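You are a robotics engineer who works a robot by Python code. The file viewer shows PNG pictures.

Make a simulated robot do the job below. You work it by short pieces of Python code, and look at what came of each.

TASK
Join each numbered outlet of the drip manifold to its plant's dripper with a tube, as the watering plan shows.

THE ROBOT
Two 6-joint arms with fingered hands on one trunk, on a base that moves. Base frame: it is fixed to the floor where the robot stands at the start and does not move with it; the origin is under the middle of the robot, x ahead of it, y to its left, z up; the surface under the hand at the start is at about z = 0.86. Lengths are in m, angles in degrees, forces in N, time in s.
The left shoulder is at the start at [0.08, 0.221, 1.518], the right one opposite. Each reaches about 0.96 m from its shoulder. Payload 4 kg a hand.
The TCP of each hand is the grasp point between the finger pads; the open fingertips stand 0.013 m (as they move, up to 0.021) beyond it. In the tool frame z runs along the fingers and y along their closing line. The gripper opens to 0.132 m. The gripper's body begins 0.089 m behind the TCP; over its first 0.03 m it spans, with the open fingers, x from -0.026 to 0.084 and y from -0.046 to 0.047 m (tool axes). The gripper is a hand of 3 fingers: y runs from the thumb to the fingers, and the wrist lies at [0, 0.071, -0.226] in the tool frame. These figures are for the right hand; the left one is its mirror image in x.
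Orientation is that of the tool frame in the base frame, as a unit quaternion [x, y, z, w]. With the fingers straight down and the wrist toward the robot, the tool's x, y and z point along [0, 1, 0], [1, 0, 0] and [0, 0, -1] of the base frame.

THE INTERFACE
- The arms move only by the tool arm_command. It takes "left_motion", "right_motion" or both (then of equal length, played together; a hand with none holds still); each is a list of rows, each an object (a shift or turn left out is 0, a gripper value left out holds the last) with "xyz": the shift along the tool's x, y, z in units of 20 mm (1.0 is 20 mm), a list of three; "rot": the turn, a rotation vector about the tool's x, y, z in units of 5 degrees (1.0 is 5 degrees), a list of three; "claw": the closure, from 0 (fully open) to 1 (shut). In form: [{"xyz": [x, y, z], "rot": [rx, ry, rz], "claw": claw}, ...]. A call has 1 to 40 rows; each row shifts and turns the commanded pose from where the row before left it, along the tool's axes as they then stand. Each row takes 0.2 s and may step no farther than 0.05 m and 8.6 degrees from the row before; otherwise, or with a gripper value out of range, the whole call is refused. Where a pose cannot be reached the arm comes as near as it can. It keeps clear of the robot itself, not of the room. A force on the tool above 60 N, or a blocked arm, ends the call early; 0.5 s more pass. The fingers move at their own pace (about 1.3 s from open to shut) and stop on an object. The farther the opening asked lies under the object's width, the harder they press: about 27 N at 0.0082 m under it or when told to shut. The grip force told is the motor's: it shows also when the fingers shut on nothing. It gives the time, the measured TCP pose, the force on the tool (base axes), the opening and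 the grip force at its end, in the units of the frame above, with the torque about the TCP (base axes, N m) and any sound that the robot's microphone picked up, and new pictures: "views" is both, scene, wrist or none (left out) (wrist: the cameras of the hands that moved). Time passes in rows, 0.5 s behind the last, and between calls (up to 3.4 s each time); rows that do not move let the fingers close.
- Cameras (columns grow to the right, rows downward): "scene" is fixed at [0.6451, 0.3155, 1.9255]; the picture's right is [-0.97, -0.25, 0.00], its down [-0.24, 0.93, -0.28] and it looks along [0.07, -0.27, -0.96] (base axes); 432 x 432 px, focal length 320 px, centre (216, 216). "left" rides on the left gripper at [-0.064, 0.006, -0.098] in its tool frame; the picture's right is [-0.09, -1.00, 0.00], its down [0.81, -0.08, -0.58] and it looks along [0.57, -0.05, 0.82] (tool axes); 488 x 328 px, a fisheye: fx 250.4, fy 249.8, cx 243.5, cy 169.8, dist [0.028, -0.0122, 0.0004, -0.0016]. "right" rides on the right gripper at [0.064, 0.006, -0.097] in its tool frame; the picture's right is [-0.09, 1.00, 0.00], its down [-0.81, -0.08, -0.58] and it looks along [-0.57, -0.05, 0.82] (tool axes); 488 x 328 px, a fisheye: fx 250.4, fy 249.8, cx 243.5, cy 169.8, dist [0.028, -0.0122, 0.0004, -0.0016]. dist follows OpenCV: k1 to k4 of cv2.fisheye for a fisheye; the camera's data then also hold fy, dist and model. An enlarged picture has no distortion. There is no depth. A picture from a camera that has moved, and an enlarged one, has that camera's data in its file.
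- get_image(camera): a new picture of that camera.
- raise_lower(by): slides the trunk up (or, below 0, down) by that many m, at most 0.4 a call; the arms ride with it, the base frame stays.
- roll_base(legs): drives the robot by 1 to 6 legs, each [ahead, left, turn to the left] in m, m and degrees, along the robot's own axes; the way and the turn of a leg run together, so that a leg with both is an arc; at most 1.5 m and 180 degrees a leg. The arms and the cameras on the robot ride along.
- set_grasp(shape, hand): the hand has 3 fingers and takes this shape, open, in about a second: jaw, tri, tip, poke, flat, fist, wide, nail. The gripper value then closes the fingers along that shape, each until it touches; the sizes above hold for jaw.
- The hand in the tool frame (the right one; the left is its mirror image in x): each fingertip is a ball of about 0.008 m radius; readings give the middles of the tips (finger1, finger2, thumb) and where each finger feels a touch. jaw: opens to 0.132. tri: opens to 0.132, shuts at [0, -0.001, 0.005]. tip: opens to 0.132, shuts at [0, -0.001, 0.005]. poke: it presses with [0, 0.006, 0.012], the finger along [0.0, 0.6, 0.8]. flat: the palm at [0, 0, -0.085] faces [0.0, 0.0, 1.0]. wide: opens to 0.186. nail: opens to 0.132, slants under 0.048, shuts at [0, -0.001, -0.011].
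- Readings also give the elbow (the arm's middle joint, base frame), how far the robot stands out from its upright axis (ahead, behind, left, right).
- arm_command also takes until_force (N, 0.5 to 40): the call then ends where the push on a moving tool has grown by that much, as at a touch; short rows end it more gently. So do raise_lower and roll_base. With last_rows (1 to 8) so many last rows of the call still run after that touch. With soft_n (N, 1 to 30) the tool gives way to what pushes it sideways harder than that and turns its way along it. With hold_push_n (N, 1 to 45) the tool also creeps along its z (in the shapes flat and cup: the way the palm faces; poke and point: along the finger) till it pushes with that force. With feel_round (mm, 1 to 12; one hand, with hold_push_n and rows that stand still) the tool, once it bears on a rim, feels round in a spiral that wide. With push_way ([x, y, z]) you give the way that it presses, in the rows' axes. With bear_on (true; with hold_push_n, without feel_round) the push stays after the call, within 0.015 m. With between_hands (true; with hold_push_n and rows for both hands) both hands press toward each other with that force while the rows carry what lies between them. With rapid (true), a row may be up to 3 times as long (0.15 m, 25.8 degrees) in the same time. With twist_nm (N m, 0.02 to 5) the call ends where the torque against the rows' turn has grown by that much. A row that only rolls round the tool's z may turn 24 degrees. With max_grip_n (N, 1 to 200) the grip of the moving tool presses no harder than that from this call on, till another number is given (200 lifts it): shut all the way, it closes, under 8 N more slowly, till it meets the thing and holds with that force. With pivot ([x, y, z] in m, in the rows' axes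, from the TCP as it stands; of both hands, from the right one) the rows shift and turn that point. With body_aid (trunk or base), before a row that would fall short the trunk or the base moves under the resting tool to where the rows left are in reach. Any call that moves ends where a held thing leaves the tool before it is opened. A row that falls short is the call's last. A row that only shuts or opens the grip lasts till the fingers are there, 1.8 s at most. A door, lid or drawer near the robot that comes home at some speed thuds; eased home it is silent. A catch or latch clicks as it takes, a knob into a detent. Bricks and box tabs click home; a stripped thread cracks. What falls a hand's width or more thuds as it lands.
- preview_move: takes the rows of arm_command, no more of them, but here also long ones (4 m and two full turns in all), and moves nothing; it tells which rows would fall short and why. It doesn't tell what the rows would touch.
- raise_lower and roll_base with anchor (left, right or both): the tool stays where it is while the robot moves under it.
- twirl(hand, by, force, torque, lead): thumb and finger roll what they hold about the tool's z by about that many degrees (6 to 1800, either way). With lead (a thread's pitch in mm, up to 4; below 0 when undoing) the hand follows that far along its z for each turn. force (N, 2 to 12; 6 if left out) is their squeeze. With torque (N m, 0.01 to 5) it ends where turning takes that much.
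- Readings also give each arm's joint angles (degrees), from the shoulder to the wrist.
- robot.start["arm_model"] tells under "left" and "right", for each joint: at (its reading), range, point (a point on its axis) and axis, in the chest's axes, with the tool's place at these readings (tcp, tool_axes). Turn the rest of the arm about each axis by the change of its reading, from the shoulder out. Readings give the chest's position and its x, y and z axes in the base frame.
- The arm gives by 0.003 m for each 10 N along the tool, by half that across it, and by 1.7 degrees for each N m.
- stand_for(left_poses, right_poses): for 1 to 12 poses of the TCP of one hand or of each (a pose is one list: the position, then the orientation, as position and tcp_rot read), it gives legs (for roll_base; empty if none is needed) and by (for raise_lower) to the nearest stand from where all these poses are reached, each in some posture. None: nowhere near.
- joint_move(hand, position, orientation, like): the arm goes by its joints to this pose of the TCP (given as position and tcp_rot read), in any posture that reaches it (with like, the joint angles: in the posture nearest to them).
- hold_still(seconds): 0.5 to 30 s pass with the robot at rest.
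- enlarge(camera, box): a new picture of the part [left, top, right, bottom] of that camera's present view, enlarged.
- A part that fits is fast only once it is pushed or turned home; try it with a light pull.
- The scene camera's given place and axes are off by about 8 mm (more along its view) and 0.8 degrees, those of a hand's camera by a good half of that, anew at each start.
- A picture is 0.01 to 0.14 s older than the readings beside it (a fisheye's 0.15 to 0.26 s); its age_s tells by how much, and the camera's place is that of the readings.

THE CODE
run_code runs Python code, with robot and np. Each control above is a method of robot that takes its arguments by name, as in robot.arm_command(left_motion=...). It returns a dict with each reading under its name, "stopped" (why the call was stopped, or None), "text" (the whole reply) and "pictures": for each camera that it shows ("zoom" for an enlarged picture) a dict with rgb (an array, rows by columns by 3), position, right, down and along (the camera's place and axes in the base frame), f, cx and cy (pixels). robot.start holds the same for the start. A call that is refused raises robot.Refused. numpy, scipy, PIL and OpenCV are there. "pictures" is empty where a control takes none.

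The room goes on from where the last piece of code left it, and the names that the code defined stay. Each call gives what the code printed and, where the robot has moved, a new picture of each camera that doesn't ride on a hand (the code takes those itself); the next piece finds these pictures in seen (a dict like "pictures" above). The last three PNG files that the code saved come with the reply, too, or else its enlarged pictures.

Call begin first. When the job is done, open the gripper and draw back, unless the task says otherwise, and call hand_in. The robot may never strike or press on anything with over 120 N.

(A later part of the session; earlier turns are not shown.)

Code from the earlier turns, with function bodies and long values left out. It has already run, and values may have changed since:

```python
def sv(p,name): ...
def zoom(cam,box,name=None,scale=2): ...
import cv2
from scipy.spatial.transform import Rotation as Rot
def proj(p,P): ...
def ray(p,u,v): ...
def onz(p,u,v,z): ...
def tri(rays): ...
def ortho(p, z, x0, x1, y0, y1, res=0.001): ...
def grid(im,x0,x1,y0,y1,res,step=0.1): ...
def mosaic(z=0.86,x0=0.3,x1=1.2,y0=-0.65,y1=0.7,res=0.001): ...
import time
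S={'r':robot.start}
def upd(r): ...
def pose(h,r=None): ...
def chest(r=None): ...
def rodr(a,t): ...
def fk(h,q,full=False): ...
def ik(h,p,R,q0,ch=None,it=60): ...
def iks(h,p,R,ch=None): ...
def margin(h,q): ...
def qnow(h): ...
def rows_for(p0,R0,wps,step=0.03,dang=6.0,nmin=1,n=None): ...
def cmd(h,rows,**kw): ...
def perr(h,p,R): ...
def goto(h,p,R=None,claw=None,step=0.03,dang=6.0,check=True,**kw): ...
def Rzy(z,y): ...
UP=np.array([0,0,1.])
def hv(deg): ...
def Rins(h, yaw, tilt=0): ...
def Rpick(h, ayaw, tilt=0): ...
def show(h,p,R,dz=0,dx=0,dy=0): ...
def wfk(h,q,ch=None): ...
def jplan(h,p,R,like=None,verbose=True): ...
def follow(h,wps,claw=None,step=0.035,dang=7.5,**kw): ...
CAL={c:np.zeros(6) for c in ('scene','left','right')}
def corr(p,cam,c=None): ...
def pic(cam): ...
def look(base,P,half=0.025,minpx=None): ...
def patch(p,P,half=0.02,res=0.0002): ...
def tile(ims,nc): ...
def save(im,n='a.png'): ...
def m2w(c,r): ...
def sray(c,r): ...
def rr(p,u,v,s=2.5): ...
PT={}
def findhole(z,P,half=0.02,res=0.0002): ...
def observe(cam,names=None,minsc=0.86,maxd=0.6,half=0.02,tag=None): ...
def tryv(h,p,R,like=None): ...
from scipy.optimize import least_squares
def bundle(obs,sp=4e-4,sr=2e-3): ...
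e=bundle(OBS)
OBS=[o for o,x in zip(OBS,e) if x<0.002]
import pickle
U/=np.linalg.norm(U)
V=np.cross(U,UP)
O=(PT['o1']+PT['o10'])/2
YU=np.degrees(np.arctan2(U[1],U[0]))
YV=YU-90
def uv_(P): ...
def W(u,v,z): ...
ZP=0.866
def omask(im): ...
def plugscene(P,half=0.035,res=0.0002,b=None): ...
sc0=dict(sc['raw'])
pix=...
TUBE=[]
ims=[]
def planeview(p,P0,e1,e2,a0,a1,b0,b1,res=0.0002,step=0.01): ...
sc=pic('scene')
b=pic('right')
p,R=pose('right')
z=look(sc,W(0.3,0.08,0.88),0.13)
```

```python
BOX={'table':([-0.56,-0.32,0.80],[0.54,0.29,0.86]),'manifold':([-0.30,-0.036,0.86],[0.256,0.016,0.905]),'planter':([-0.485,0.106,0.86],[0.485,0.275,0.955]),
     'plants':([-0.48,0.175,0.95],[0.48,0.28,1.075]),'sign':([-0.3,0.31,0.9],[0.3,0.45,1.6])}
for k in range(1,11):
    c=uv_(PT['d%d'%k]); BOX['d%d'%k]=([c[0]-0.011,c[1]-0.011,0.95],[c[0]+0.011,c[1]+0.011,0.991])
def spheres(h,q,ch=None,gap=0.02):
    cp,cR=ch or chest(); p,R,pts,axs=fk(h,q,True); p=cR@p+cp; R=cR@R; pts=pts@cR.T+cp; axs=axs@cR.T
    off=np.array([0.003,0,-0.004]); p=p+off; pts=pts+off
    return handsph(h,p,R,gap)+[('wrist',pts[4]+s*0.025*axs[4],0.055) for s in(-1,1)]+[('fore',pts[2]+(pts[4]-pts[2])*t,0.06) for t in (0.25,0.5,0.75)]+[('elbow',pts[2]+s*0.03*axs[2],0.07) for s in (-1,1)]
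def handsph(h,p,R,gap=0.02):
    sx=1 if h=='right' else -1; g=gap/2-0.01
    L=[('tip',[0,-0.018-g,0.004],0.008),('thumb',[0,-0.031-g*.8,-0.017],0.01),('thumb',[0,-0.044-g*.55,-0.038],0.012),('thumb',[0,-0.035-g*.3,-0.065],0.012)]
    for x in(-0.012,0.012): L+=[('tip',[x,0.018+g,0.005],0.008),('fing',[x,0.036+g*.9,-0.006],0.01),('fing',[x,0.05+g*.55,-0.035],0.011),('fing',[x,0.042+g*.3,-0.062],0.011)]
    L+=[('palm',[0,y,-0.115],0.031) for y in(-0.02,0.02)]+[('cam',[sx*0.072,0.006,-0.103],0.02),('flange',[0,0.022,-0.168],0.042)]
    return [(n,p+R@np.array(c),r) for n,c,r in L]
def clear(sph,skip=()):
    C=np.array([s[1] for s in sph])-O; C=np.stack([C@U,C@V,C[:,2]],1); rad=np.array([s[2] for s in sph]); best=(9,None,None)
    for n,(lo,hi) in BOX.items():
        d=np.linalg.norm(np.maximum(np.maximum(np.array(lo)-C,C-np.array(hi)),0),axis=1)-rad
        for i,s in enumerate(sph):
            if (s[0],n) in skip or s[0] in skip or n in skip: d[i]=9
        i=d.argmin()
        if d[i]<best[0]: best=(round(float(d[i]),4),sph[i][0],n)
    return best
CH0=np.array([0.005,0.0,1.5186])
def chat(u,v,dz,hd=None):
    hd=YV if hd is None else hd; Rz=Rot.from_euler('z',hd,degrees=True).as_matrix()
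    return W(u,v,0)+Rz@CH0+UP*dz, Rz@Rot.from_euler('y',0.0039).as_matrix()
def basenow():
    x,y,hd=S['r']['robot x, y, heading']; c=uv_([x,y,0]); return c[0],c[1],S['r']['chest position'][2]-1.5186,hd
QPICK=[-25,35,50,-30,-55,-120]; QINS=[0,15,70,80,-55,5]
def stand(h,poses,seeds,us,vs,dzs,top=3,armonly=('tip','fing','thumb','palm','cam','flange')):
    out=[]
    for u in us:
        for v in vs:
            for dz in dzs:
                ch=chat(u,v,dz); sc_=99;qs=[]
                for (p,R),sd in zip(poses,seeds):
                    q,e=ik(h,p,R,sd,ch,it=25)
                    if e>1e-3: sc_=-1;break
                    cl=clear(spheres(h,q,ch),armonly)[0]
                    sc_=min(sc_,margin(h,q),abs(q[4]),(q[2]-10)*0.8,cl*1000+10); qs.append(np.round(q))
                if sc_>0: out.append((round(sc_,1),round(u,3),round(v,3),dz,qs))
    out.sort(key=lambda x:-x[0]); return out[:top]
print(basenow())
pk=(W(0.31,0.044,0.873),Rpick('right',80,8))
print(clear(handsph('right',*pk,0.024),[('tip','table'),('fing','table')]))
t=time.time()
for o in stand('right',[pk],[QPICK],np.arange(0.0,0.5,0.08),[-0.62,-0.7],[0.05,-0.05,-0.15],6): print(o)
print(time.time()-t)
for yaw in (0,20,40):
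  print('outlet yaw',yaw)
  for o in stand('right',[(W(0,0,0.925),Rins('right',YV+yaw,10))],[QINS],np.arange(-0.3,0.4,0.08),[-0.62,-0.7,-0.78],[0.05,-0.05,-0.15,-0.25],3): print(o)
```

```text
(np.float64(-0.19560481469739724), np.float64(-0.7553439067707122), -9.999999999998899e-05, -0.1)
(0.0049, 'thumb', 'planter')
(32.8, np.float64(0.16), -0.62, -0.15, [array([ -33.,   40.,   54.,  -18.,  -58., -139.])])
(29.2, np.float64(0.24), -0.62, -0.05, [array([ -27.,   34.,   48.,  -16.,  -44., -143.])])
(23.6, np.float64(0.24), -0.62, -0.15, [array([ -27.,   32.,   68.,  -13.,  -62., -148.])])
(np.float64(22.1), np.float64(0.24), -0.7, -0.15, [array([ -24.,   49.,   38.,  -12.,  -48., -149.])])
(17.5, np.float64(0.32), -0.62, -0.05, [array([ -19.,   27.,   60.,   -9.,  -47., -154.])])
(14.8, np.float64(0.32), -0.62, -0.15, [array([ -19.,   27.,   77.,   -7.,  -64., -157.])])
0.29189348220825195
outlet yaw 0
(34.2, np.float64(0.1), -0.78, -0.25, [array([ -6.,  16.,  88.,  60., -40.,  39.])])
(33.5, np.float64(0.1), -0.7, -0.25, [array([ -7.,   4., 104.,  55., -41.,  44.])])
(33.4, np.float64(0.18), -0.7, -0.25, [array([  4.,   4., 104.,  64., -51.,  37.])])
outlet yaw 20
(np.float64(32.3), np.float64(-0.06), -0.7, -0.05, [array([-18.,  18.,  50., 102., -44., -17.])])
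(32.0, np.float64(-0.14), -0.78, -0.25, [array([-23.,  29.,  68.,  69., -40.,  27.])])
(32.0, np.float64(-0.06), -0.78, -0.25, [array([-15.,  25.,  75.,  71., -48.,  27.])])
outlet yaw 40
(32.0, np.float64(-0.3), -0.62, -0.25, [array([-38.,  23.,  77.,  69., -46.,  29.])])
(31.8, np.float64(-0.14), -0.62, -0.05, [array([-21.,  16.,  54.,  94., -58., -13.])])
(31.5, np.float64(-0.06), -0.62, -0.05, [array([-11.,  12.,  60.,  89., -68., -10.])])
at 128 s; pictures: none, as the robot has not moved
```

```python
def roll(u,v,hd=None,**kw):
    hd=YV if hd is None else hd; x,y,h0=S['r']['robot x, y, heading']; d=W(u,v,0)-np.array([x,y,0])
    a=d@hv(h0); l=d@hv(h0+90); legs=[]
    if abs(hd-h0)>2:
        legs=[[0,0,hd-h0],[float(d@hv(hd)),float(d@hv(hd+90)),0]]
    else: legs=[[float(a),float(l),float(hd-h0)]]
    r=upd(robot.roll_base(legs=legs,**kw))
    if r['stopped']: print('ROLL STOP',r['stopped'])
    print('base',np.round(basenow(),3)); return r
def trunk(dz,**kw):
    by=dz-basenow()[2]
    if abs(by)>0.005:
        r=upd(robot.raise_lower(by=float(by),**kw))
        if r['stopped']: print('TRUNK STOP',r['stopped'])
def mapcheck(h,names=None,half=0.02):
    b=pic(h); out={}
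    for n in names or PT:
        P=PT[n]; d=np.linalg.norm(P-b['position'])
        if h!='scene' and (d>0.5 or (b['position'][2]-P[2])/d<0.35 or (P-b['position'])@b['along']/d<0.6): continue
        z=look(b,P,half+0.005)
        if z is None: continue
        f=findhole(z,P,half)
        if f is not None and f[1]>0.9: out[n]=np.round((f[0]-P)[:2]*1000,1)
    return out
r=roll(0.2,-0.65); print(r['text'])
upd(robot.hold_still(seconds=0.5))
print(mapcheck('right')); print(mapcheck('left')); print(mapcheck('scene',['d1','d5','d10','o1','o10']))
save(np.hstack([pic('left')['rgb'],pic('right')['rgb']]))
```

```text
base [  0.205  -0.648  -0.001 -11.   ]
time: 131.7
left_position: [0.8846, 0.7701, 1.117]
left_tcp_rot: [0.042, 0.843, -0.031, 0.535]
left_force: [-0.9, 0.6, -0.6]
left_wrist_torque: [-0.05, -0.02, -0.03]
left_finger_gap: 0.0196
left_finger_force: 0.0
left_shape: jaw
left_fingertips: [[-0.0115, 0.0182, 0.0054], [0.0124, 0.0181, 0.005], [0.0004, -0.0189, 0.0036]]
left_joint angles: [47.2, 15.8, 0.0, 88.4, 70.7, -89.9, 32.1]
left_elbow: [0.4142, 0.6631, 1.1654]
right_position: [0.705, -0.152, 1.122]
right_tcp_rot: [0.842, -0.043, 0.536, 0.031]
right_force: [0.0, -0.2, 0.5]
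right_wrist_torque: [0.0, 0.01, -0.04]
right_finger_gap: 0.0191
right_finger_force: 0.0
right_shape: jaw
right_fingertips: [[0.0124, 0.0183, 0.0043], [-0.0118, 0.0181, 0.005], [-0.0007, -0.0178, 0.0043]]
right_joint angles: [40.3, 10.5, 0.0, 96.3, 71.3, -93.6, 32.8]
right_elbow: [0.2829, 0.0637, 1.1584]
trunk travel left (down, up): [-0.77, 0.07]
robot x, y, heading: [0.1774, 0.3748, -11.0]
stands out: [0.644, 0.29, 0.639, 0.573]
chest position: [0.1816, 0.3776, 1.5172]
chest axes: [[0.9816, -0.1911, -0.0023], [0.1911, 0.9816, -0.0011], [0.0024, 0.0006, 1.0]]
{'o3': array([-0.3, -0.4]), 'o4': array([-0.4, -0.5]), 'd5': array([-0.5, -0.6]), 'd6': array([-0.5, -0.6]), 'd7': array([-0.3, -0.5]), 'o8': array([-0.4, -0.4]), 'd8': array([-0.5, -0.5]), 'o9': array([-0.4, -0.5]), 'd9': array([-0.4, -0.4]), 'o10': array([-0.4, -0.4]), 'd10': array([-0.4, -0.7])}
{'d1': array([0.8, 0.5]), 'd2': array([1.1, 0.1])}
{'d1': array([ 0. , -0.1]), 'd5': array([ 0., -0.]), 'd10': array([ 0. , -0.1]), 'o1': array([-0.1, -0.1]), 'o10': array([-0.,  0.])}
at 132 s; pictures: scene, a.png
```

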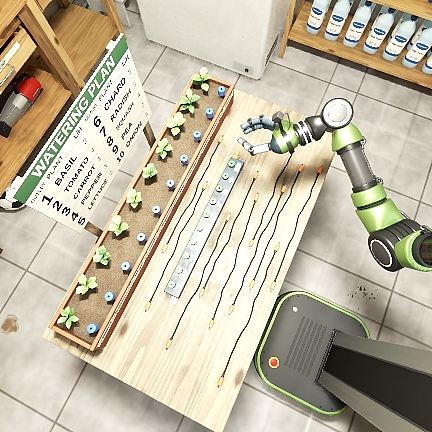

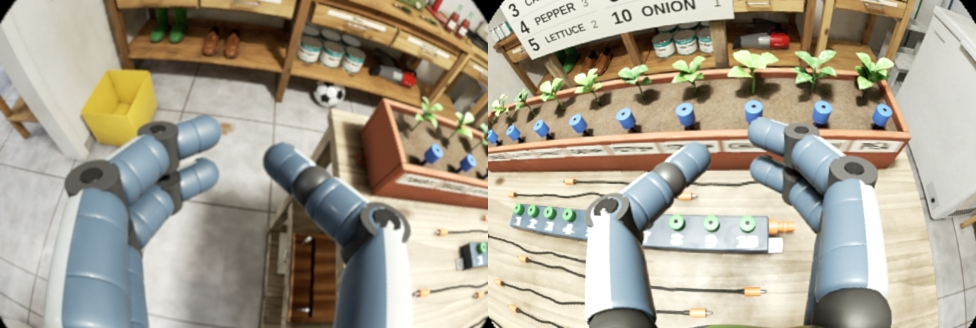

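```python
def gapnow(h): return S['r'][h+'_finger_gap']
def jpath(h,p,R,like=None,q0=None):
    cur=q0 is None
    q0=qnow(h) if cur else q0
    q1,e=ik(h,p,R,q0 if like is None else like)
    if e>1e-3:
        sols=iks(h,p,R)
        if not sols: raise Exception('no ik')
        q1=min(sols,key=lambda s:np.abs(s-np.array(q0 if like is None else like)).sum())
    n=max(2,int(np.ceil(np.abs(q1-q0).max()/4)))
    pa,Ra=pose(h); pm,Rm,_=wfk(h,q0); dp0=(pa-pm) if cur else 0*pa; dr0=Rot.from_matrix(Ra@Rm.T).as_rotvec() if cur else np.zeros(3)
    wps=[];cl=(9,)
    for i in range(1,n+1):
        t=i/n; q=q0+(q1-q0)*t; pp,RR,pts=wfk(h,q)
        wps.append((pp+dp0*(1-t),Rot.from_rotvec(dr0*(1-t)).as_matrix()@RR)); cl=min(cl,clear(spheres(h,q,gap=gapnow(h)))+(round(t,2),))
    wps[-1]=(np.array(p,float),R)
    return wps,q1,cl
def jmove(h,p,R,like=None,minclear=0.025,dry=False,**kw):
    wps,q1,cl=jpath(h,p,R,like); Wp=np.array([uv_(w[0]) for w in wps])
    print(h,np.round(qnow(h)).astype(int),'->',np.round(q1).astype(int),'clear',cl,'uvz range',Wp.min(0).round(2),Wp.max(0).round(2))
    if dry: return wps
    if cl[0]<minclear: raise Exception('too close')
    return follow(h,wps,**kw)
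def lincheck(h,wps,skip=(),gap=None):
    q=qnow(h); p0,R0=pose(h); cl=(9,); mg=999
    for p1,R1 in wps:
        rv=Rot.from_matrix(R0.T@R1).as_rotvec(); n=max(1,int(np.ceil(max(np.linalg.norm(p1-p0)/0.02,np.degrees(np.linalg.norm(rv))/5))))
        for i in range(1,n+1):
            p=p0+(p1-p0)*i/n; R=R0@Rot.from_rotvec(rv*i/n).as_matrix(); q2,e=ik(h,p,R,q)
            if e>2e-3 or np.abs(q2-q).max()>30: raise Exception('linear path fails at %s q %s'%(uv_(p),np.round(q2)))
            q=q2; sp=spheres(h,q); sp=handsph(h,p,R,gap or gapnow(h))+[s for s in sp if s[0] in('wrist','fore','elbow')]
            cl=min(cl,clear(sp,skip)); mg=min(mg,margin(h,q))
        p0,R0=p1,R1
    return cl,round(mg),np.round(q)
def lmove(h,p,R=None,minclear=0.004,skip=(),**kw):
    R=pose(h)[1] if R is None else R; c=lincheck(h,[(np.asarray(p,float),R)],skip)
    if c[0][0]<minclear: raise Exception('too close %s'%(c,))
    return goto(h,p,R,**kw)
jmove('right',W(0.15,-0.06,1.10),Rins('right',YV+30,25))
trunk(-0.1)
jmove('right',W(0.31,0.0,1.03),Rpick('right',80,8),like=QPICK,dry=True);
```

```text
right [ 40  10  96  71 -94  33] -> [ -1  -1 106  67 -79  37] clear (0.1555, 'tip', 'd6', 0.55) uvz range [-0.19 -0.06  1.1 ] [ 0.15 -0.01  1.12]
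right [ -1  -2 108  67 -80  37] -> [ -31   37   78  -13  -76 -149] clear (0.0843, 'tip', 'manifold', 0.02) uvz range [ 0.15 -0.05  1.01] [0.34 0.   1.06]
at 138 s; pictures: scene
```

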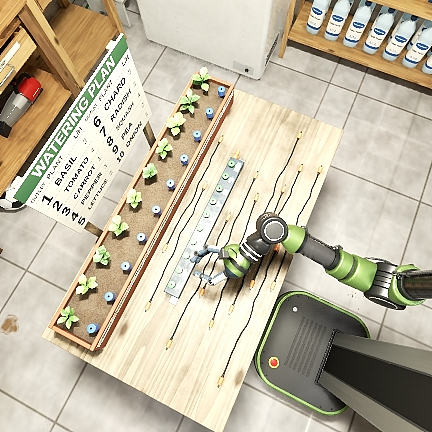

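```python
jmove('right',W(0.31,0.0,1.03),Rpick('right',80,8),like=QPICK)
P1=W(0.315,0.044,0.867)
views=[]
upd(robot.hold_still(seconds=0.5)); views.append(look(pic('right'),P1,0.03))
lmove('right',W(0.30,0.035,0.93)); upd(robot.hold_still(seconds=0.5)); views.append(look(pic('right'),P1,0.03))
views.append(look(pic('scene'),P1,0.03))
print(mapcheck('right'))
save(tile([v['rgb'].astype(np.uint8) for v in views],3)); save(pic('right')['rgb'],'b.png')
```

```text
right [ -1  -2 108  67 -80  37] -> [ -31   37   78  -13  -76 -149] clear (0.0843, 'tip', 'manifold', 0.02) uvz range [ 0.15 -0.05  1.01] [0.34 0.   1.06]
{}
at 150 s; pictures: scene, a.png, b.png
```

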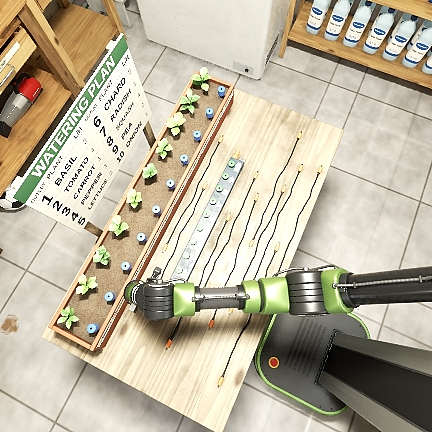

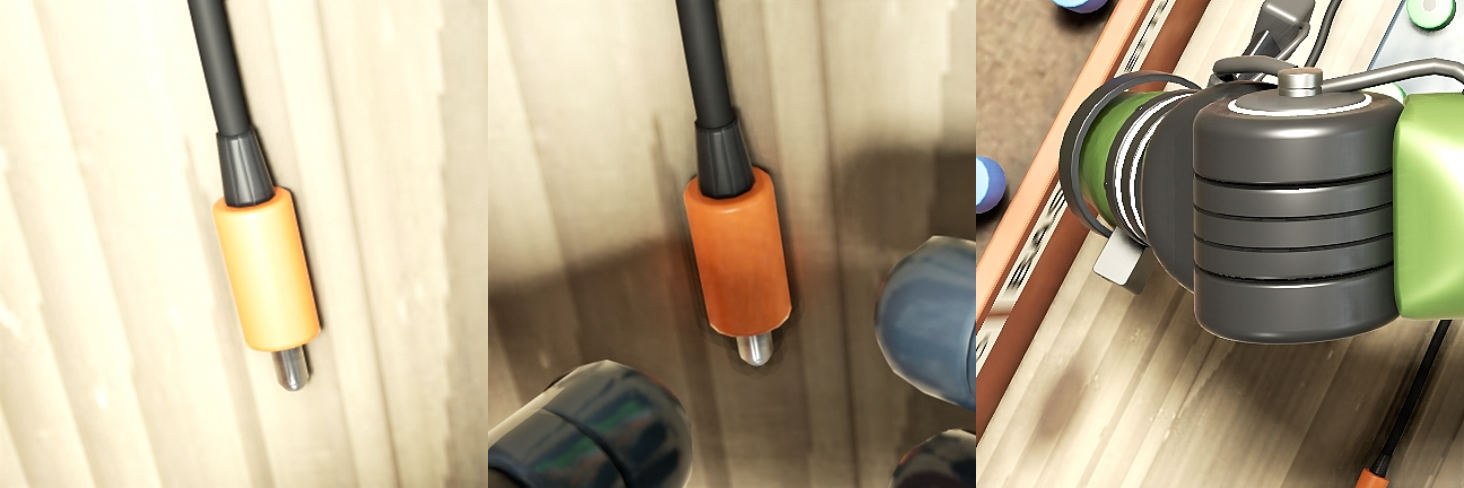

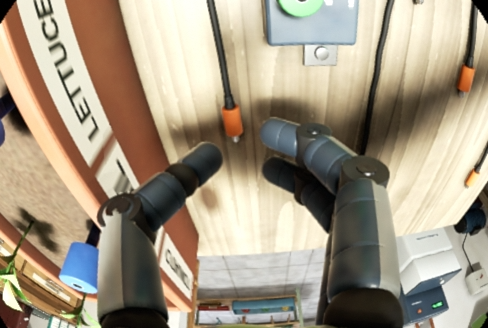

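```python
PR,PL=0.007,0.022
def perp(a):
    e1=np.cross(a,[0.3,0.5,0.81]); e1/=np.linalg.norm(e1); return e1,np.cross(a,e1)
TH=np.linspace(0,2*np.pi,48,endpoint=False)
def rings(c,a,prof):
    e1,e2=perp(a); circ=np.cos(TH)[:,None]*e1+np.sin(TH)[:,None]*e2
    return np.vstack([c+a*s+r*circ for s,r in prof])
def bodypts(c,a,r=None,L=None):
    r=r or PR; L=L or PL; e=0.001
    return rings(c,a,[(sg*(L/2-e+e*np.sin(t)),r-e+e*np.cos(t)) for sg in(-1,1) for t in (0,0.785,1.57)])
def pinpts(c,a): return rings(c,a,[(PL/2,0.0028),(PL/2+0.0072,0.0028),(PL/2+0.0092,0.002),(PL/2+0.01,0.0002)])
def bootpts(c,a): return rings(c,a,[(-PL/2,0.0042),(-PL/2-0.011,0.0029)])
def hullof(p,pts): return cv2.convexHull(proj(p,pts).astype(np.float32))
def omask2(im,thr=0.42):
    im=cv2.GaussianBlur(im.astype(np.float32),(0,0),0.8); r,g,b=im[...,0],im[...,1],im[...,2]
    return ((r-b)/(r+1)>thr)&(r>70)&((r-g)/(r+1)>0.06)&(g>b)
DIRS=np.stack([np.cos(np.arange(72)*np.pi/36),np.sin(np.arange(72)*np.pi/36)],1)
def support(p,c,a,grow=0.004,thr=0.45):
    m=omask2(p['rgb'],thr).astype(np.uint8); m=cv2.morphologyEx(m,cv2.MORPH_OPEN,np.ones((5,5)))
    roi=np.zeros_like(m); cv2.fillConvexPoly(roi,np.round(hullof(p,bodypts(c,a,PR+grow,PL+2*grow))).astype(np.int32),1)
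    m&=roi; n,lab,st,ce=cv2.connectedComponentsWithStats(m)
    if n<2: return None
    big=st[1:,4].max(); keep=[i for i in range(1,n) if st[i,4]>0.04*big]
    pts=np.argwhere(np.isin(lab,keep))[:,::-1].astype(np.float32); h=cv2.convexHull(pts)[:,0]
    return (h@DIRS.T).max(0)+0.3,h
def fitplug(vs,c0,a0,prior=None,free_size=False,grow=0.004,thr=0.45,iters=2):
    c0=np.array(c0,float); a0=np.array(a0,float); a0/=np.linalg.norm(a0); e1,e2=perp(a0); x=np.zeros(7)
    def un(x):
        a=a0+x[3]*e1+x[4]*e2; return c0+x[:3]*1e-3,a/np.linalg.norm(a),PR+x[5]*1e-3,PL+x[6]*1e-3
    for it in range(iters):
        c,a,r,L=un(x); sup=[support(p,c,a,grow if it==0 else 0.0012,thr) for p in vs]
        def res(x):
            c,a,r,L=un(x); pts=bodypts(c,a,r,L); out=[]
            for p,s in zip(vs,sup):
                if s is None: continue
                k=((c-p['position'])@p['along'])/p['f']*1e3
                d=((proj(p,pts)@DIRS.T).max(0)-s[0])*k/0.15
                sc_=np.where(d>0,1.2,4.0) if it else 4.0
                out.append(np.sign(d)*sc_*np.sqrt(np.log1p((d/sc_)**2))*0.4)
            out.append(x[5:]*(0.2 if free_size else 1000)); out.append(x[:3]/30); out.append(x[3:5]/0.5)
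            if prior: out.append(np.atleast_1d(prior(c,a)))
            return np.concatenate(out)
        s=least_squares(res,x,x_scale=[1,1,1,.05,.05,1,1]); x=s.x
    c,a,r,L=un(x); ims=[]
    for p,su in zip(vs,sup):
        im=p['rgb'].astype(np.uint8).copy()
        if su is not None: cv2.polylines(im,[np.round(su[1]*8).astype(np.int32)],True,(0,200,0),1,cv2.LINE_AA,3)
        for pts in (bodypts(c,a,r,L),pinpts(c,a),bootpts(c,a)): cv2.polylines(im,[np.round(hullof(p,pts)*8).astype(np.int32)],True,(0,0,255),1,cv2.LINE_AA,3)
        ims.append(im)
    return dict(c=c,a=a,r=r,L=L,ims=ims,cost=s.cost)
f=fitplug(views[:2],P1,U,free_size=True); print(uv_(f['c']),f['a'],f['r'],f['L'],f['cost'])
save(cv2.resize(tile(f['ims'],2),None,fx=1.5,fy=1.5))
```

```text
[0.3169 0.044  0.8638] [0.06   0.9847 0.1635] 0.008116639920759935 0.0224996838994561 38.373073474346214
at 150 s; pictures: a.png
```

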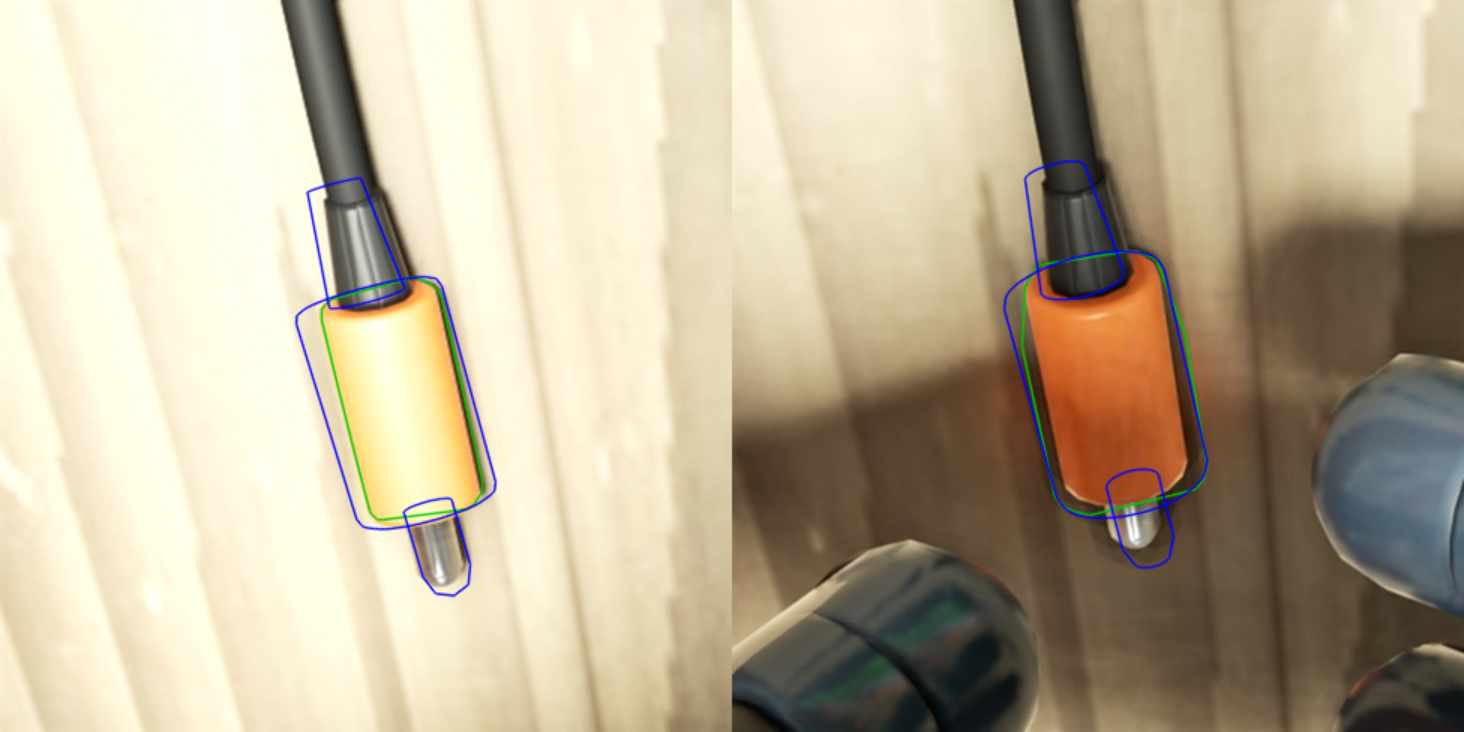

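```python
from scipy.ndimage import map_coordinates, gaussian_filter1d
def chan(p):
    if 'ch' not in p:
        im=cv2.GaussianBlur(p['rgb'].astype(np.float32),(0,0),1.0); p['ch']=im[...,0]-im[...,2]
    return p['ch']
def hullsamples(h,n=90):
    h=h[:,0].astype(float); h=np.vstack([h,h[:1]]); seg=np.diff(h,axis=0); L=np.linalg.norm(seg,axis=1); cs=np.r_[0,np.cumsum(L)]
    t=np.linspace(0,cs[-1],n,endpoint=False); i=np.clip(np.searchsorted(cs,t,'right')-1,0,len(L)-1)
    P=h[i]+seg[i]*((t-cs[i])/np.maximum(L[i],1e-9))[:,None]; N=np.stack([seg[i,1],-seg[i,0]],1)/np.maximum(L[i],1e-9)[:,None]
    N*=np.sign(((P-P.mean(0))*N).sum(1))[:,None]; return P,N
def edges(p,c,a,r,L,rng):
    k=((c-p['position'])@p['along'])/p['f']; P,N=hullsamples(hullof(p,bodypts(c,a,r,L)))
    t=np.arange(-rng-0.0006,rng+0.0006,0.00005); Q=P[:,None]+N[:,None]*(t/k)[None,:,None]
    v=map_coordinates(chan(p),[Q[...,1],Q[...,0]],order=1,mode='nearest'); w=10
    g=(v[:,:-2*w]-v[:,2*w:]); g1=-gaussian_filter1d(v,3,axis=1,order=1)[:,w:-w]
    ok=(v[:,:-2*w]>75)&(g>30); sc_=np.where(ok,g1,0); j=sc_.argmax(1); good=(sc_.max(1)>1.0)&(j>0)&(j<sc_.shape[1]-1)
    E=Q[np.arange(len(P)),j+w]
    # leave out edges next to the boot or to known occluders
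    occ=[hullof(p,bootpts(c,a))] if (p['position']-c)@a<0 else [hullof(p,pinpts(c,a))]
    for cc,rr_ in p.get('occ',[]):
        d=cc-p['position']; d/=np.linalg.norm(d); occ.append(hullof(p,rings(cc,d,[(0,rr_)])))
    for o in occ: good&=np.array([cv2.pointPolygonTest(o,(float(e[0]),float(e[1])),True)<-0.0004/k for e in E])
    return E[good],k
def sdist(h,E):
    h=h[:,0].astype(float); seg=np.roll(h,-1,0)-h; L=np.linalg.norm(seg,axis=1); m=L>1e-3; h=h[m]; N=np.stack([seg[m,1],-seg[m,0]],1)/L[m,None]
    N*=np.sign(((h-h.mean(0))*N).sum(1))[:,None]; return ((E[:,None]-h[None])*N[None]).sum(-1).max(1)
def hull64(p,pts):
    uv=proj(p,pts); return uv[cv2.convexHull(uv.astype(np.float32),returnPoints=False)]
def fitplug(vs,c0,a0,prior=None,free_size=False,rngs=(0.004,0.002,0.001,0.0007)):
    c0=np.array(c0,float); a0=np.array(a0,float); a0/=np.linalg.norm(a0); e1,e2=perp(a0); x=np.zeros(7)
    def un(x):
        a=a0+0.05*(x[3]*e1+x[4]*e2); return c0+x[:3]*1e-3,a/np.linalg.norm(a),PR+x[5]*1e-3,PL+x[6]*1e-3
    for rng in rngs:
        c,a,r,L=un(x); ed=[edges(p,c,a,r,L,rng) for p in vs]; scl=rng/0.0007*1.2
        def res(x):
            c,a,r,L=un(x); pts=bodypts(c,a,r,L); out=[]
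            for p,(E,k) in zip(vs,ed):
                if len(E)==0: continue
                d=sdist(hull64(p,pts),E)*k/0.00012
                out.append(np.sign(d)*scl*np.sqrt(np.log1p((d/scl)**2))*0.5)
            out.append(x[5:]*(0.2 if free_size else 1000)); out.append(x[:3]/20); out.append(x[3:5]/8)
            if prior: out.append(np.atleast_1d(prior(c,a)))
            return np.concatenate(out)
        s=least_squares(res,x+1e-3,diff_step=None,jac='3-point',max_nfev=30); x=s.x
    c,a,r,L=un(x); ims=[];rms=[]
    for p,(E,k) in zip(vs,ed):
        im=p['rgb'].astype(np.uint8).copy()
        for pts in (bodypts(c,a,r,L),pinpts(c,a),bootpts(c,a)): cv2.polylines(im,[np.round(hullof(p,pts)*8).astype(np.int32)],True,(0,0,255),1,cv2.LINE_AA,3)
        for e_ in E: cv2.circle(im,(int(round(e_[0])),int(round(e_[1]))),1,(0,255,0),-1)
        ims.append(im); rms.append((len(E),round(float(np.median(np.abs(sdist(hull64(p,bodypts(c,a,r,L)),E)))*k*1e3),2) if len(E) else None))
    return dict(c=c,a=a,r=r,L=L,ims=ims,cost=s.cost,rms=rms)
t=time.time();f=fitplug(views[:2],P1,U,free_size=True); print(uv_(f['c']),f['a'],f['r'],f['L'],f['rms'],time.time()-t)
save(cv2.resize(tile(f['ims'],2),None,fx=1.5,fy=1.5))
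```

```text
[0.318  0.0442 0.861 ] [0.1408 0.989  0.0457] 0.006597246587103783 0.02312820045768037 [(79, 0.08), (79, 0.05)] 1.0925769805908203
at 150 s; pictures: a.png
```

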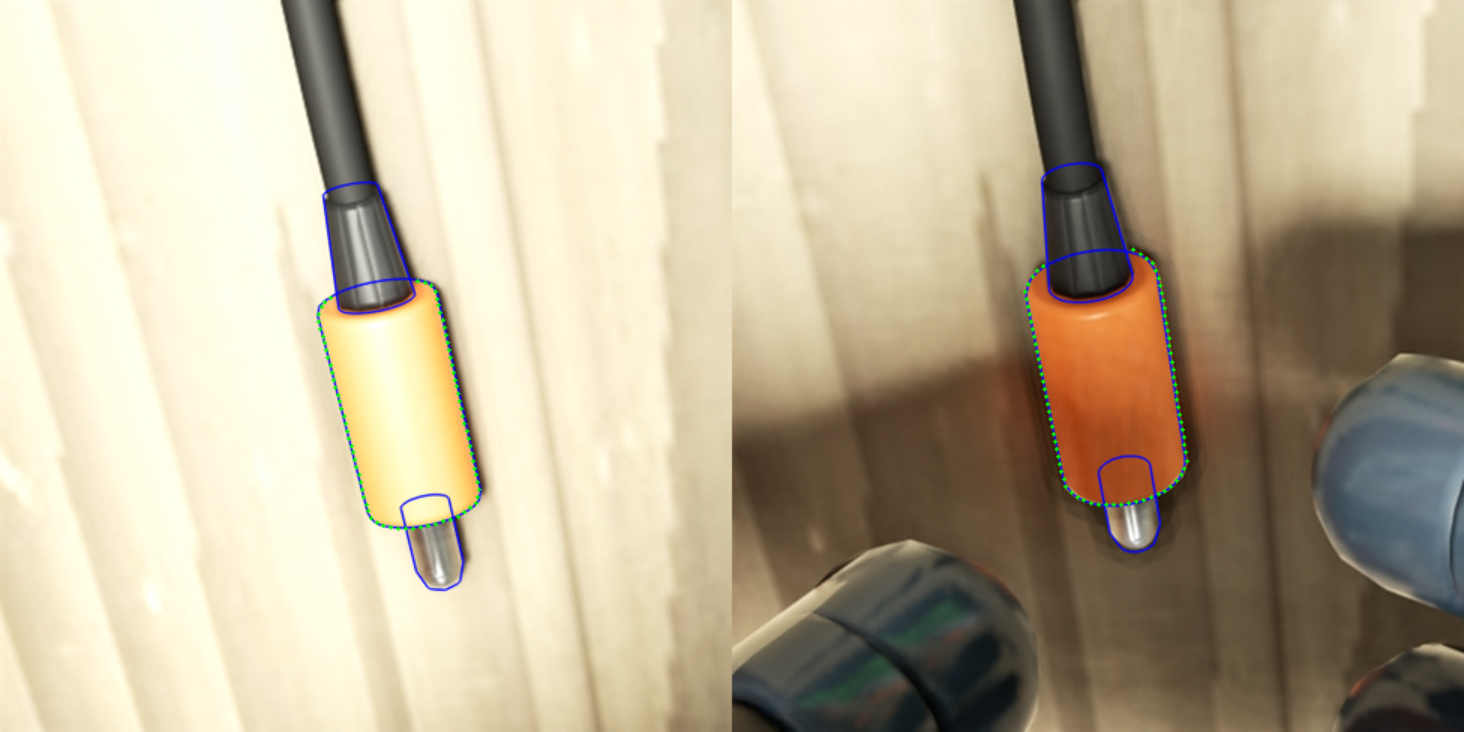

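```python
Rv=Rpick('right',82,0)
lmove('right',W(0.385,0.0,0.90),Rv); upd(robot.hold_still(seconds=0.5))
views.append(look(pic('right'),f['c'],0.03))
r=goto('right',W(0.385,0.0,0.86),Rv,step=0.002,check=False,until_force=2.5)
r=upd(robot.hold_still(seconds=0.7)); print(r['text'])
p,R=pose('right'); print([(p+R@np.array(t))[2]-0.008 for t in r['right_fingertips']])
lmove('right',W(0.385,0.0,0.92),Rv,minclear=-1)
vs=[views[0],views[1]]+([views[3]] if views[3] is not None else [])
f=fitplug(vs,f['c'],f['a'],free_size=True); print(uv_(f['c']),f['a'],f['r'],f['L'],f['rms']); save(tile(f['ims'],3))
```

```text
STOP right stopped in row 15 (right hand): the force on the tool changed by as much as was asked; the commanded pose now lies on the row's line, as far along as the tool got
time: 156.3
left_position: [0.8841, 0.7704, 1.0202]
left_tcp_rot: [0.042, 0.843, -0.031, 0.535]
left_force: [0.2, -0.1, 0.1]
left_mean force: [0.26, -0.08, 0.36]
left_wrist_torque: [0.0, 0.01, 0.0]
left_finger_gap: 0.0196
left_finger_force: 0.1
left_shape: jaw
left_fingertips: [[-0.0115, 0.0182, 0.0054], [0.0124, 0.0181, 0.005], [0.0004, -0.0189, 0.0036]]
left_joint angles: [47.1, 15.7, 0.0, 88.8, 70.6, -90.0, 32.3]
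left_elbow: [0.4125, 0.6611, 1.069]
right_position: [0.8487, 0.4375, 0.8742]
right_tcp_rot: [-0.658, 0.753, 0.002, 0.0]
right_force: [0.6, 0.0, 1.5]
right_mean force: [-0.22, 0.32, 0.95]
right_wrist_torque: [0.0, -0.02, 0.04]
right_finger_gap: 0.0209
right_finger_force: 0.0
right_shape: jaw
right_fingertips: [[0.013, 0.0178, 0.0048], [-0.0118, 0.0178, 0.0055], [-0.0007, -0.0178, 0.0043]]
right_touch: [-, -, [0.0008, -0.0201, 0.0153]]
right_joint angles: [-39.0, 48.4, 0.0, 31.7, -29.4, -49.5, -131.0]
right_elbow: [0.4842, 0.2892, 1.1995]
trunk travel left (down, up): [-0.672, 0.168]
robot x, y, heading: [0.1774, 0.3748, -11.0]
stands out: [0.71, 0.29, 0.639, 0.319]
chest position: [0.1824, 0.3788, 1.4198]
chest axes: [[0.9815, -0.1912, -0.0026], [0.1912, 0.9815, -0.0019], [0.0029, 0.0014, 1.0]]
[np.float64(0.8614194364470382), np.float64(0.8607847171484944), np.float64(0.8618482620100262)]
[0.3154 0.0437 0.8652] [0.1455 0.9893 0.0124] 0.006525605315451155 0.022563744816544686 [(58, 0.31), (79, 0.02), (84, 0.04)]
at 157 s; pictures: scene, a.png
```

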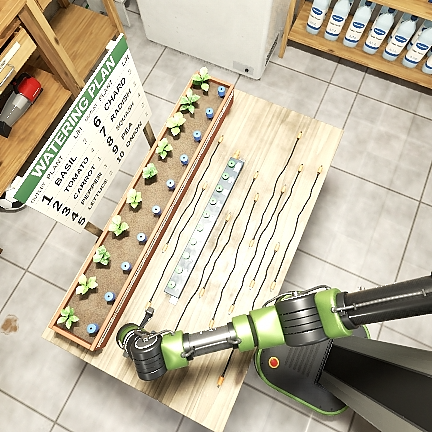

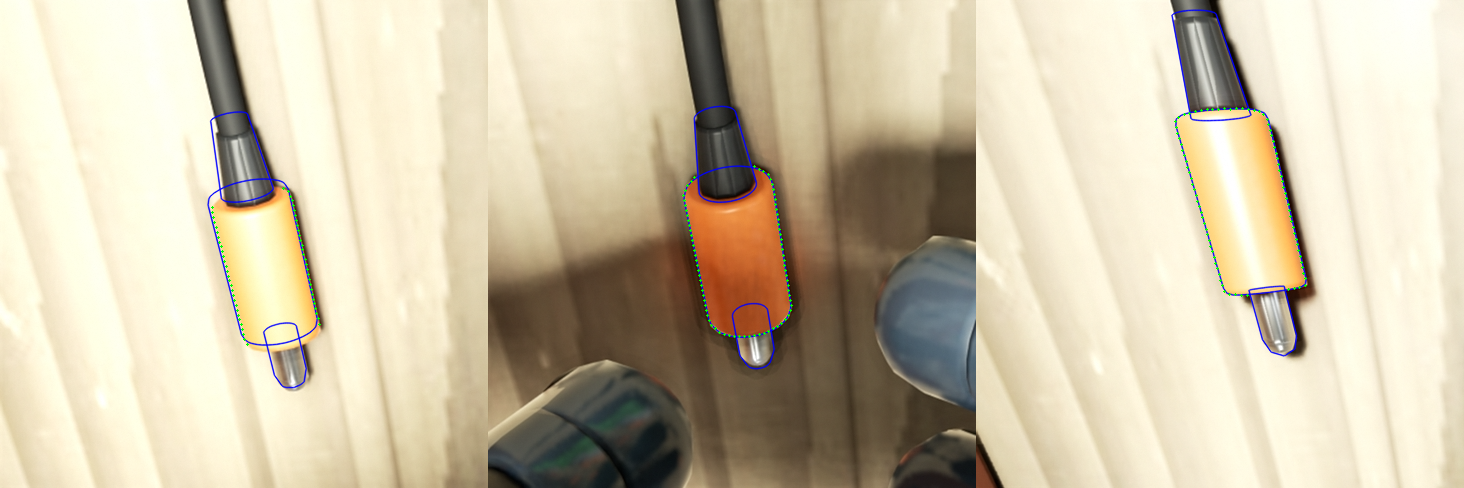

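```python
PR,PL,ZT=0.0065,0.0225,0.859; ZP=ZT+PR
def yawof(a): return float(np.degrees(np.arctan2(a[1],a[0])))
def flat(c,a): return [(c[2]-ZP)/0.0002,a[2]/0.01]
def pickpose(h,c,a,tilt=10,back=0.008,dz=0.0):
    R=Rpick(h,yawof(a),tilt); ah=hv(yawof(a))
    p=c-ah*back-R[:,2]*0.0045; p[2]=ZT+0.0155+dz
    return p,R
def settle(t=0.5): return upd(robot.hold_still(seconds=t))
def precise(h,p,R,tol=0.0006,n=2,**kw):
    r=goto(h,p,R,**kw)
    for i in range(n):
        e=perr(h,p,R)
        if e[0]<tol and e[1]<0.6: break
        r=goto(h,p,R,check=False)
    return r
pp,Rp=pickpose('right',f['c'],f['a'])
lmove('right',pp+UP*0.03,Rp,claw=0.82); settle()
v=look(pic('right'),f['c'],0.03); f=fitplug([v],f['c'],f['a'],prior=flat); print(uv_(f['c']),yawof(f['a']),f['rms'])
pp,Rp=pickpose('right',f['c'],f['a'])
goto('right',pp+UP*0.012,Rp); print(pose('right')[0]-pp, perr('right',pp+UP*0.012,Rp))
goto('right',pp+UP*0.012,Rp); print(pose('right')[0]-pp, perr('right',pp+UP*0.012,Rp))
goto('right',pp+UP*0.012,Rp); print(pose('right')[0]-pp, perr('right',pp+UP*0.012,Rp))
save(look(pic('right'),f['c'],0.04)['rgb'])
```

```text
[0.3164 0.0435 0.8656] 81.3616370582884 [(78, 0.04)]
[-0.0009 -0.0022  0.0107] (np.float64(0.002672764369138201), np.float64(0.2548226009245723))
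[ 0.0014 -0.0003  0.0117] (np.float64(0.0014854566708358827), np.float64(0.2548226009245723))
[-0.001   0.0001  0.0125] (np.float64(0.0010992479105496453), np.float64(0.29574521372025614))
at 161 s; pictures: scene, a.png
```

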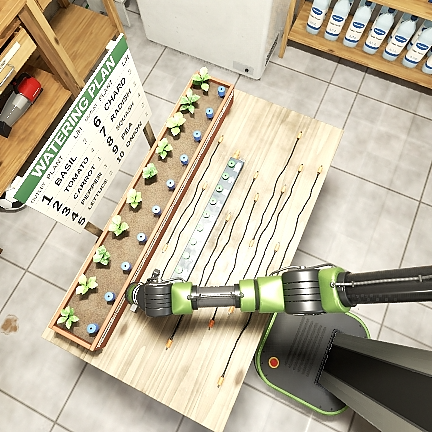

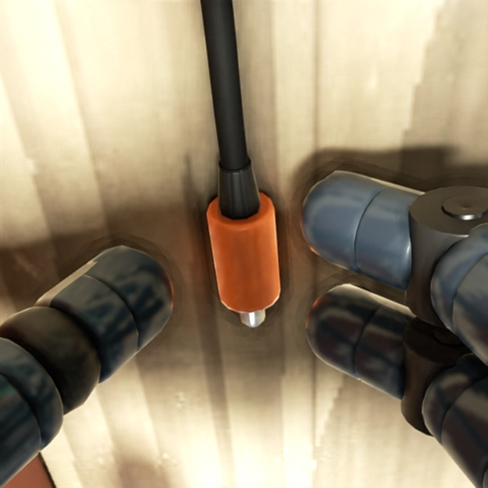

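```python
for i in range(3):
    settle(); print((pose('right')[0]-pp)*1000)
def precise(h,p,R,tol=0.0005,n=3,gain=0.8,**kw):
    goto(h,p,R,**kw); settle(0.6)
    for i in range(n):
        e=perr(h,p,R)
        if e[0]<tol and e[1]<0.6: break
        p0,R0=pose(h); goto(h,p0+(p-p0)*gain,R,check=False); settle(0.6)
    return (pose(h)[0]-p)*1000
print(precise('right',pp+UP*0.006,Rp))
r=goto('right',pose('right')[0]-UP*0.010,None,step=0.001,check=False,until_force=2.0)
r=settle(0.7); print((pose('right')[0]-pp)*1000,r['right_mean force'],r.get('right_touch'),r['right_fingertips'])
save(look(pic('right'),f['c'],0.04)['rgb'])
```

```text
[-1.2699  0.0328 12.    ]
[-1.2699 -0.0672 12.    ]
[-1.2699 -0.0672 12.    ]
[ 0.2301  0.3328 -0.2   ]
STOP right stopped in row 7 (right hand): the force on the tool changed by as much as was asked; the commanded pose now lies on the row's line, as far along as the tool got
[1.5301 0.9328 1.3   ] [-0.05, 0.27, 0.23] None [[0.0131, 0.02, 0.0047], [-0.0119, 0.0197, 0.0059], [0.0003, -0.0208, 0.0033]]
at 169 s; pictures: scene, a.png
```

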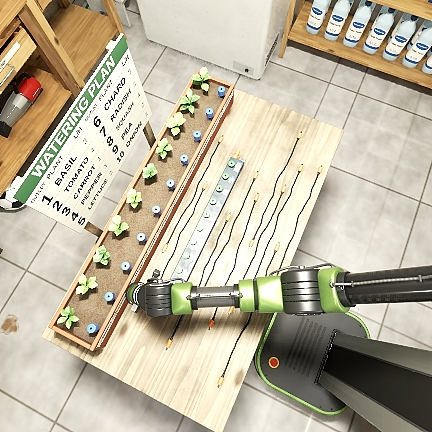

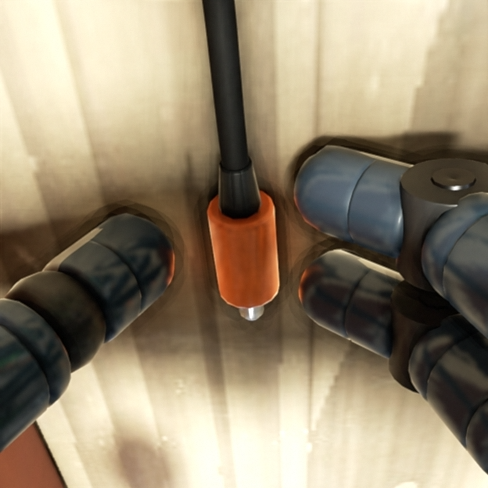

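```python
def handocc(h,r=None):
    r=r or S['r']; p,R=pose(h,r); return [(p+R@np.array(t),0.0088) for t in r[h+'_fingertips']]
def state(h):
    r=S['r']; print(h,'uvz',uv_(pose(h)[0]),'gap',r[h+'_finger_gap'],'grip',r[h+'_finger_force'],'F',r.get(h+'_mean force',r[h+'_force']),'touch',r.get(h+'_touch'),'tips',r[h+'_fingertips'])
def inhand(h,c,a,others=(),half=0.03):
    v=look(pic(h),c,half); vs=[v]
    for o in others:
        z=look(pic(o),c,half)
        if z is not None: vs.append(z)
    for v in vs: v['occ']=handocc(h)
    f=fitplug(vs,c,a); p,R=pose(h); f['ct']=R.T@(f['c']-p); f['at']=R.T@f['a']
    print('plug in tool: c',f['ct']*1000,'a',f['at'],f['rms']); return f
goto('right',pose('right')[0]+np.array([-0.001,-0.0005,-0.0005]))
cmd('right',[{'claw':1.0}],max_grip_n=12); settle(1.0); state('right')
g1=inhand('right',f['c'],f['a'])
p,R=pose('right'); goto('right',p+UP*0.03,step=0.005); settle(1.0); state('right')
p,R=pose('right'); g2=inhand('right',p+R@g1['ct'],R@g1['at'])
save(cv2.resize(tile(g1['ims']+g2['ims'],2),None,fx=1.4,fy=1.4))
```

```text
right uvz [0.3079 0.0429 0.8779] gap 0.0026 grip 5.0 F [0.06, -0.06, 2.27] touch [[0.0106, 0.0029, 0.0077], [-0.0109, 0.0037, 0.0106], [-0.0004, -0.0053, 0.0075]] tips [[0.0118, 0.0088, 0.005], [-0.0122, 0.0092, 0.0051], [-0.0001, -0.0123, 0.004]]
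plug in tool: c [-5.5239 -0.9941 13.1121] a [-0.9895 -0.0199  0.1434] [(24, 0.03)]
STOP right stopped in row 5 (right hand): the held thing left the tool; the commanded pose is now the measured one
goto err right [0.0212 0.1144]
right uvz [0.3083 0.0419 0.8861] gap 0.0 grip 12.2 F [-0.01, 0.05, 0.42] touch None tips [[0.0124, 0.0017, 0.003], [-0.0116, 0.0012, 0.0034], [-0.0001, -0.0044, 0.0026]]
plug in tool: c [-2.5425 -4.3759 14.59  ] a [-0.9923 -0.0282  0.1205] [(11, 0.0)]
at 176 s; pictures: scene, a.png
```

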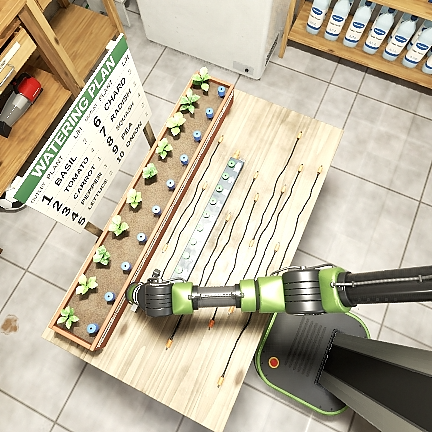

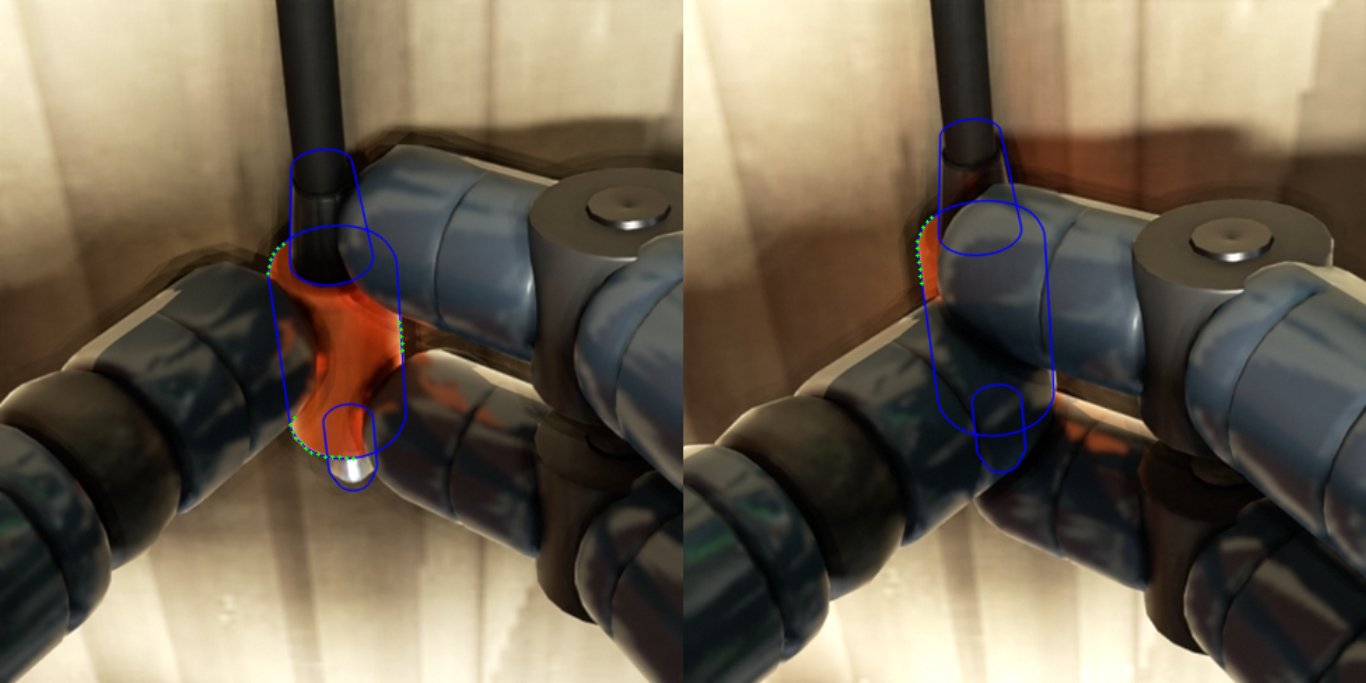

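```python
cmd('right',[{'claw':0.82}])
p,R=pose('right'); lmove('right',p+UP*0.04,minclear=-1); lmove('right',W(0.32,-0.06,0.98),Rpick('right',81,0))
upd(robot.set_grasp(shape='nail',hand='right')); cmd('right',[{'claw':0.82}]); settle(); state('right')
p,R=pose('right'); va=look(pic('right'),p-R[:,2]*0.012,0.04); vb=look(pic('scene'),p,0.06); vl=pic('left')
save(tile([va['rgb'],vb['rgb']],2))
```

```text
right uvz [ 0.3184 -0.0609  0.9808] gap 0.0229 grip 0.0 F [-0.02, 0.34, -0.05] touch None tips [[0.0118, 0.0197, -0.0098], [-0.0125, 0.0199, -0.0104], [-0.0001, -0.0209, -0.0109]]
at 183 s; pictures: scene, a.png
```

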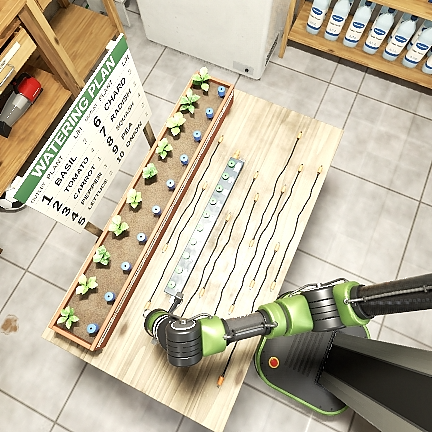

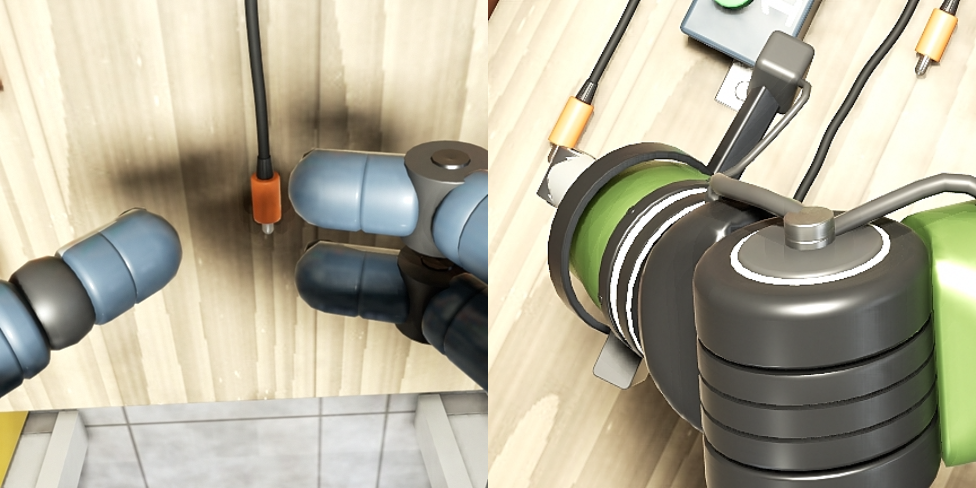

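```python
for yaw,u,v in [(-50,0.50,-0.16),(-60,0.5,-0.12),(-70,0.5,-0.1)]:
    try: jmove('left',W(u,v,0.97),Rins('left',YV+yaw,0),dry=True)
    except Exception as e: print(yaw,e)
b=pic('right'); p,R=pose('right')
save(tile([planeview(b,p+x*R[:,0],R[:,1],-R[:,2],-0.09,0.09,-0.02,0.08,0.00025) for x in (0.0,0.012)],1),'b.png')
```

```text
-50 no ik
-60 no ik
-70 no ik
at 183 s; pictures: b.png
```

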